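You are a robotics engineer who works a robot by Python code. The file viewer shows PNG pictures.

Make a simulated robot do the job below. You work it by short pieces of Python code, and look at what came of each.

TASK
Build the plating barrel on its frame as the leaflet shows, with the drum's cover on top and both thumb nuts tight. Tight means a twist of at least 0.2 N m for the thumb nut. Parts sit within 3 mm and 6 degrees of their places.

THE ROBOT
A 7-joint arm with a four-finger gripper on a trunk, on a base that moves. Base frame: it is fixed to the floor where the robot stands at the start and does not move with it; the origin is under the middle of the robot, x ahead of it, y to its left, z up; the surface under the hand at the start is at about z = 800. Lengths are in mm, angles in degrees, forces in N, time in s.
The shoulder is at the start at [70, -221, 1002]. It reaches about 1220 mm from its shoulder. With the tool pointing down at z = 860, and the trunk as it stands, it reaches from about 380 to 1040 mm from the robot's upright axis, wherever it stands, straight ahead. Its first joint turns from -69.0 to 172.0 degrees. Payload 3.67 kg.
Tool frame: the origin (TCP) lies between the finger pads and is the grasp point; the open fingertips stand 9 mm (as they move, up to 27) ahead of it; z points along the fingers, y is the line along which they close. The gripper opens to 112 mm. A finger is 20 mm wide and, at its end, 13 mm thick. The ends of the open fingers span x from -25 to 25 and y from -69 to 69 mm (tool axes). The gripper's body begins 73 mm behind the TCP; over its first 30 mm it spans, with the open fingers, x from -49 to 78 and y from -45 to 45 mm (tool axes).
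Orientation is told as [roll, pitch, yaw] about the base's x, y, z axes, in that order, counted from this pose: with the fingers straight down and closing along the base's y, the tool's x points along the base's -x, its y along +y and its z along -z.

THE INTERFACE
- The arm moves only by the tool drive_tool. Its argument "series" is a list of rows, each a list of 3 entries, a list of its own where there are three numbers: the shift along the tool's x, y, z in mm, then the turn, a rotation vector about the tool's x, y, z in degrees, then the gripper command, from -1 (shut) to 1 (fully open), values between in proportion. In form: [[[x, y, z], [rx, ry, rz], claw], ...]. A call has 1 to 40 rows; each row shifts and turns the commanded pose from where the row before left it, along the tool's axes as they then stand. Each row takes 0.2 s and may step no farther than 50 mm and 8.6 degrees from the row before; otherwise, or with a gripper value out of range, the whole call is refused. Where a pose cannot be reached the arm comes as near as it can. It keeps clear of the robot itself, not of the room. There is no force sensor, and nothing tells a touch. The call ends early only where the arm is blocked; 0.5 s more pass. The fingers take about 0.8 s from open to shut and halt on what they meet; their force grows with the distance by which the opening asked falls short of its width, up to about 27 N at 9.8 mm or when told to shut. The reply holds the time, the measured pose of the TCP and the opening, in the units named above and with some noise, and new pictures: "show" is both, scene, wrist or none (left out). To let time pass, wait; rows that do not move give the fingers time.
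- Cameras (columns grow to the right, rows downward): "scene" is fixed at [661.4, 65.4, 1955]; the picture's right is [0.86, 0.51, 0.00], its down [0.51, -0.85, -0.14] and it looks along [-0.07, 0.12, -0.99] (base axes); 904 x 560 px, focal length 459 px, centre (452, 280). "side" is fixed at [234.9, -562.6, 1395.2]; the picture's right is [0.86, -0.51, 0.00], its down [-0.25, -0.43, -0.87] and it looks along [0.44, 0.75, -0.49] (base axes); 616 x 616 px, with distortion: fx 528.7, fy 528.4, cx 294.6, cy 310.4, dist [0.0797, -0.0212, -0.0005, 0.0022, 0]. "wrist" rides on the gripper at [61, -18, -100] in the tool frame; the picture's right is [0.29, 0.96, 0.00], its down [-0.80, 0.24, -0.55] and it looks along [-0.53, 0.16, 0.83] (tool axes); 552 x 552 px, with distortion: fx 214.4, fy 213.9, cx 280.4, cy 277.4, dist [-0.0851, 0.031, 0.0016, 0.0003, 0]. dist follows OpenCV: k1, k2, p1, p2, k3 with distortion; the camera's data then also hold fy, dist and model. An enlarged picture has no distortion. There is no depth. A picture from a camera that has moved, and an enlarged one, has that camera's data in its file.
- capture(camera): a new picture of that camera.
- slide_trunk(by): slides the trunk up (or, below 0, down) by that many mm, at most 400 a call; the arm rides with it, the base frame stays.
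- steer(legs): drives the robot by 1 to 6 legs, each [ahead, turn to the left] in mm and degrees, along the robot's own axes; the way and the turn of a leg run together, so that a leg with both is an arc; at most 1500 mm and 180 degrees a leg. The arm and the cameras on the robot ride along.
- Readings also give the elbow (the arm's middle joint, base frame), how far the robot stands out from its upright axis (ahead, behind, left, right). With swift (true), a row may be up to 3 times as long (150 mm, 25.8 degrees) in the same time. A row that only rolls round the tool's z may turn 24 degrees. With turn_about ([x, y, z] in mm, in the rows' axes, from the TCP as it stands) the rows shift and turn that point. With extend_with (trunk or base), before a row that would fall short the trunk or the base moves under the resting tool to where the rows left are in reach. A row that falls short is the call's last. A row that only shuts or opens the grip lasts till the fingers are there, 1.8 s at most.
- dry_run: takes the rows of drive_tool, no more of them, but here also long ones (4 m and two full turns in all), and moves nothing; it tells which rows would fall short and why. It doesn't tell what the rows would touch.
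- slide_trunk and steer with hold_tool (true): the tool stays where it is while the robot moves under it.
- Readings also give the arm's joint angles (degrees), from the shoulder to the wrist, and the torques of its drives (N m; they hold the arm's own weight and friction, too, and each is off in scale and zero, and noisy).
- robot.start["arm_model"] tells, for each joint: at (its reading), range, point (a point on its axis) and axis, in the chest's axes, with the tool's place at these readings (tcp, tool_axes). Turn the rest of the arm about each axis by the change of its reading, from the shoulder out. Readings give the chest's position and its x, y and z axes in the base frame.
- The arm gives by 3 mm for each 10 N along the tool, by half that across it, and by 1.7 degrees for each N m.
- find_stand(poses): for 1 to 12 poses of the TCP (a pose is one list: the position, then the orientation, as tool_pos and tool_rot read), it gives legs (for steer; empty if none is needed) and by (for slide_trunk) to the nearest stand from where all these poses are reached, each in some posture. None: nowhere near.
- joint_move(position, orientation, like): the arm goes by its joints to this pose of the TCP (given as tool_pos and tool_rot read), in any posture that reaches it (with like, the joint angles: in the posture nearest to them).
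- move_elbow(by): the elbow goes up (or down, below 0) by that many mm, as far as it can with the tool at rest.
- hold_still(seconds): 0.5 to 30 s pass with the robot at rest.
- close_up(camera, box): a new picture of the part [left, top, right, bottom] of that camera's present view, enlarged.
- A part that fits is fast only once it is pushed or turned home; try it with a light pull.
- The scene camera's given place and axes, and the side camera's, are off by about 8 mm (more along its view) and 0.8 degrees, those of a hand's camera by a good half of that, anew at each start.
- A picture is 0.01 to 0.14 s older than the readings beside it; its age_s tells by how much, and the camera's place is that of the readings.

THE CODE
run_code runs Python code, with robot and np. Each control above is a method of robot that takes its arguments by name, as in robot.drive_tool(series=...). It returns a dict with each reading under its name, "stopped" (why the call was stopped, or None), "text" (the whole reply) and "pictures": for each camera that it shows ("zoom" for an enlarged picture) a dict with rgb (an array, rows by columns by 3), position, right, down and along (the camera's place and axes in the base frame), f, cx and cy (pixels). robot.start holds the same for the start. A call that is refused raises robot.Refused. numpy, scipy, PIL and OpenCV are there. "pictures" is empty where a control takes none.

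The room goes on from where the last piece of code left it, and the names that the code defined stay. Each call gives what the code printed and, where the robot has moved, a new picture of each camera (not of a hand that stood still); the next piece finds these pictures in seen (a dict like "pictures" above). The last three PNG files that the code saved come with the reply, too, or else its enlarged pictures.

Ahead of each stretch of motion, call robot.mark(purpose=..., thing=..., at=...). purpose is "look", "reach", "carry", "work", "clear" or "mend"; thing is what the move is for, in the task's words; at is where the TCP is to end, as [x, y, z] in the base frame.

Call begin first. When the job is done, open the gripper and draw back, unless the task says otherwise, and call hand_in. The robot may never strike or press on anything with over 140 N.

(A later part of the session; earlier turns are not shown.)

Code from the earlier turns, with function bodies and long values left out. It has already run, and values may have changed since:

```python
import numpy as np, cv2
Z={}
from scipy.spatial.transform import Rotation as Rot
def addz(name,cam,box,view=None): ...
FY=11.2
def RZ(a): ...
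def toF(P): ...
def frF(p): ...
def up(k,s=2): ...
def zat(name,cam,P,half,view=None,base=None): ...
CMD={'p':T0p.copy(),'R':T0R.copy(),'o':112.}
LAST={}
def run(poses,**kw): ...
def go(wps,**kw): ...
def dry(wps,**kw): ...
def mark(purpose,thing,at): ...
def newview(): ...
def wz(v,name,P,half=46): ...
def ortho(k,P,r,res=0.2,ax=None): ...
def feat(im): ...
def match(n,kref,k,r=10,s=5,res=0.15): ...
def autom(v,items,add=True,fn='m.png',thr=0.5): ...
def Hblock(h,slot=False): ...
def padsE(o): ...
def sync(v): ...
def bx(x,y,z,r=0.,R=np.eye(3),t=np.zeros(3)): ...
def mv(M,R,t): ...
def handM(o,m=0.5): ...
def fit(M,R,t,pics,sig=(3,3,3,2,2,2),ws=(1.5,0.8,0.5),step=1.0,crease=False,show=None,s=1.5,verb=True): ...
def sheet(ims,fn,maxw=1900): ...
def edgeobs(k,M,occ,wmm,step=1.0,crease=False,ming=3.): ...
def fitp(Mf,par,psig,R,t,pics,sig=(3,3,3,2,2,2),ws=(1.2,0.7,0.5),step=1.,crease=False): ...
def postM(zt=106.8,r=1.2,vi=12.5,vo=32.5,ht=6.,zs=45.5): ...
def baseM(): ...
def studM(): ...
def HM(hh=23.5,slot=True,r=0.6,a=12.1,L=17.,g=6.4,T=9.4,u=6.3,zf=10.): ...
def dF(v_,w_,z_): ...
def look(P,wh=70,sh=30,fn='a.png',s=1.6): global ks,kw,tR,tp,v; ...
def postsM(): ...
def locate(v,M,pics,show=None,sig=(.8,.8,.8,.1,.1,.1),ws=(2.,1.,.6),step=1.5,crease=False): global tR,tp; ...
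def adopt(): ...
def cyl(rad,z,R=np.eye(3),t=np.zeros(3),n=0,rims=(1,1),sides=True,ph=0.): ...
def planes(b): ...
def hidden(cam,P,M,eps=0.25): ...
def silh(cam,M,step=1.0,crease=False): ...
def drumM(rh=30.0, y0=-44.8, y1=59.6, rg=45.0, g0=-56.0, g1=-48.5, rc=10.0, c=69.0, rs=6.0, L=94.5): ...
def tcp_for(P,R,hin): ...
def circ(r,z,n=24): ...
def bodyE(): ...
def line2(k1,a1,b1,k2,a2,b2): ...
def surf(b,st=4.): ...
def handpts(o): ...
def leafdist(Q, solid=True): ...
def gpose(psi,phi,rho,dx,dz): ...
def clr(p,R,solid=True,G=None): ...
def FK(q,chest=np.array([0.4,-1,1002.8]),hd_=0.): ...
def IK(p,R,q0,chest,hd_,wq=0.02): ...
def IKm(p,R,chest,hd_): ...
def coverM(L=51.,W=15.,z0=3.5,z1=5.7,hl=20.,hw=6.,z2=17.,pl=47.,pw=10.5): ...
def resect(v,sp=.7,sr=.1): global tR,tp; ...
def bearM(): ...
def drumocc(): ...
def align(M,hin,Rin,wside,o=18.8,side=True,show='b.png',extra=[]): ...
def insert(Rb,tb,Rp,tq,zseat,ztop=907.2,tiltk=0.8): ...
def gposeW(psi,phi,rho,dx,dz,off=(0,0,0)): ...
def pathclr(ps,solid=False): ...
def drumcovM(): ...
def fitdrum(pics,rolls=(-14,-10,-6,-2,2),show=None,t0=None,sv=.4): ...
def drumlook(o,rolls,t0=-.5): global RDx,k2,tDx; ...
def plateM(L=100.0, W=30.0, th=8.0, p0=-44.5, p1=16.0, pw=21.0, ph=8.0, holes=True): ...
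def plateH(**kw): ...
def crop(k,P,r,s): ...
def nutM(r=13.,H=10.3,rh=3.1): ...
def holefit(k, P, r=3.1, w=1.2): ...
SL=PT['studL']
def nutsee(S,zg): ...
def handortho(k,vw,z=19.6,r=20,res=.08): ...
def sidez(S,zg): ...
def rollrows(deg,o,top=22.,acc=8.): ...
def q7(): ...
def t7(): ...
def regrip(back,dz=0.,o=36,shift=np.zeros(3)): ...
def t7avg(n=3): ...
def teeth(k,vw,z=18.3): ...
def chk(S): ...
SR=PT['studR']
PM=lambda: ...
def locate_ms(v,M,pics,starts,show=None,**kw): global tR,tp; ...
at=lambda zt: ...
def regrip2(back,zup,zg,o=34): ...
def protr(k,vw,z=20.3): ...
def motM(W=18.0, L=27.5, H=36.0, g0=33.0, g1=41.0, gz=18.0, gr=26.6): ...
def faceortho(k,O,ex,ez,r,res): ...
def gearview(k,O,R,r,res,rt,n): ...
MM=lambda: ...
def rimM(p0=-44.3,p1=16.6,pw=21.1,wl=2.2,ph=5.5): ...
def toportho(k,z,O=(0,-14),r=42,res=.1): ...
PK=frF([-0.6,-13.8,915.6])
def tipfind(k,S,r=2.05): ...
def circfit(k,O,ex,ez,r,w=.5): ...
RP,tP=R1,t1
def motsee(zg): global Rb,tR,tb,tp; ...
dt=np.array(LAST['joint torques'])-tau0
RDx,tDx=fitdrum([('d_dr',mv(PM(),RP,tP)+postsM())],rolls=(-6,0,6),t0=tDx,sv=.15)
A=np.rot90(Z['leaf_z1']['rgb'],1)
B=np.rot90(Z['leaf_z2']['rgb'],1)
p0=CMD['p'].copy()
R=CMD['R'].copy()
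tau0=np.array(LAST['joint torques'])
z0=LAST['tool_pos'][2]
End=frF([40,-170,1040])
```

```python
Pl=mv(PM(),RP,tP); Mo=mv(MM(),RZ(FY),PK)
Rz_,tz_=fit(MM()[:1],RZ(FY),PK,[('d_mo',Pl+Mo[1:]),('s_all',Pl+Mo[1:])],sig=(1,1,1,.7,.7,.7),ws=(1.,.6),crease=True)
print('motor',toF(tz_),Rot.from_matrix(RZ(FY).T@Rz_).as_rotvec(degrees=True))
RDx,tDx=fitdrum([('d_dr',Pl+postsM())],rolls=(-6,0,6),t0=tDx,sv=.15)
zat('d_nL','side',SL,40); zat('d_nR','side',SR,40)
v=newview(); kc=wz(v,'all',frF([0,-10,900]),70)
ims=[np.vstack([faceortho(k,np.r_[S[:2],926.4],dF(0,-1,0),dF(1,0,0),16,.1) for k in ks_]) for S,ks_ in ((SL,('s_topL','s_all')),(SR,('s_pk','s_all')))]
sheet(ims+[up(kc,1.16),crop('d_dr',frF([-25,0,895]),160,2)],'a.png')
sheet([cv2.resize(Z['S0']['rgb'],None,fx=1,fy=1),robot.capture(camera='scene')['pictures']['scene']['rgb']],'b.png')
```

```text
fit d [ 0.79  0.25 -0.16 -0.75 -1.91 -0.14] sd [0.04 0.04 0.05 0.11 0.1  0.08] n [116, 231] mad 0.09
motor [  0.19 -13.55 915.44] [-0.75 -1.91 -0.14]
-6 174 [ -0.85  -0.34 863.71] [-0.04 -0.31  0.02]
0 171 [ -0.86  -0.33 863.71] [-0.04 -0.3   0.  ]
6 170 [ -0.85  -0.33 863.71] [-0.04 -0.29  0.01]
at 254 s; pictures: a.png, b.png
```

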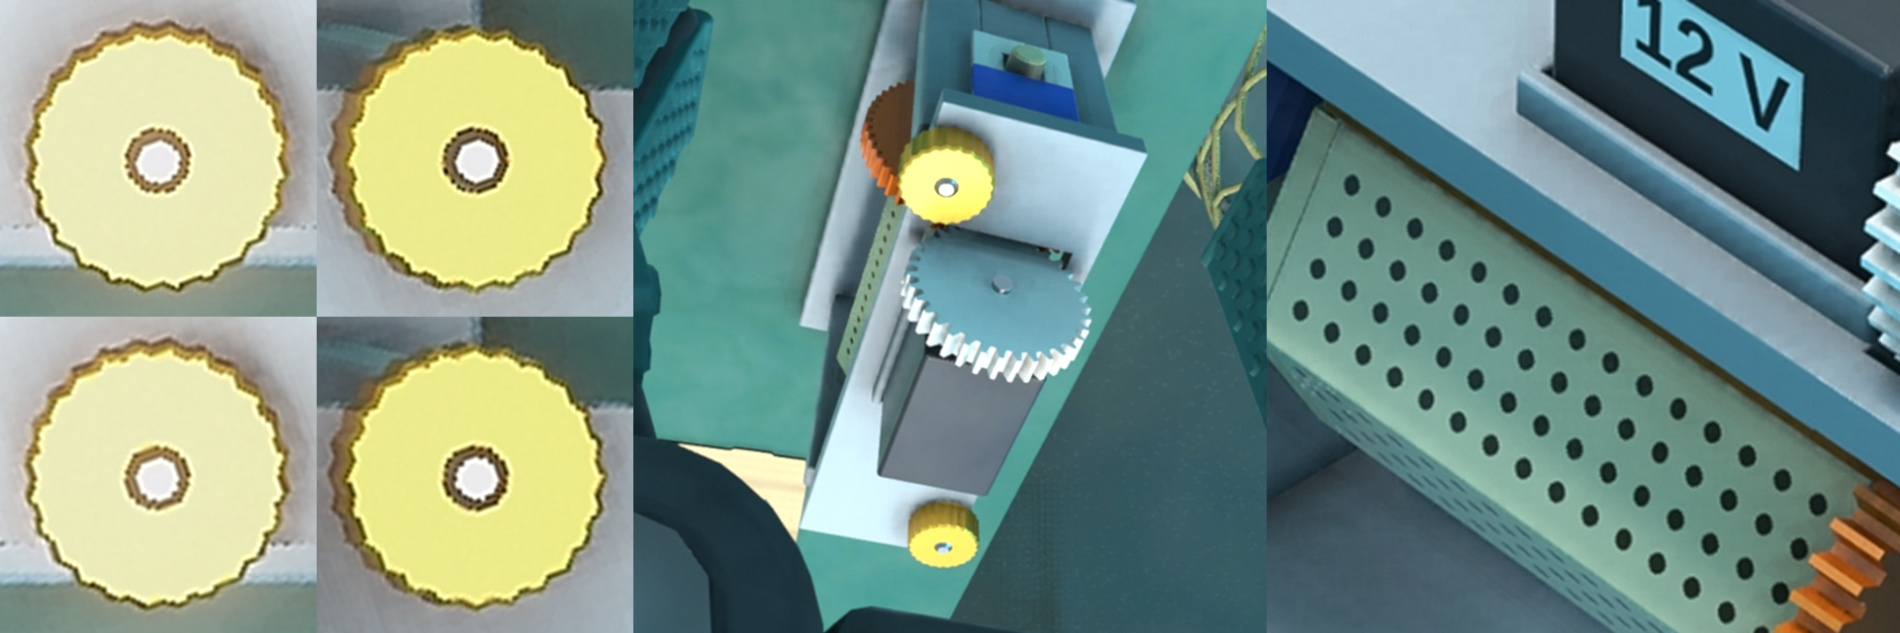

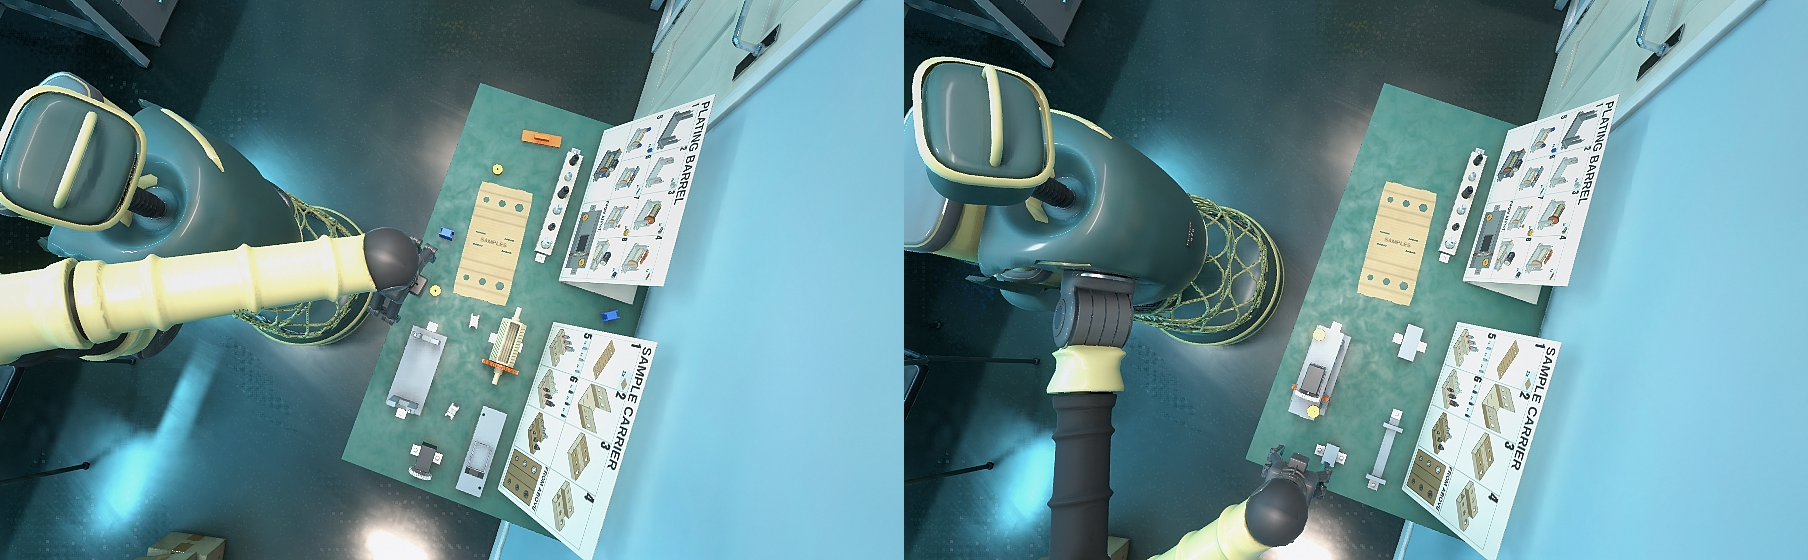

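Request:
hand_in()

```text
Handed in.
```

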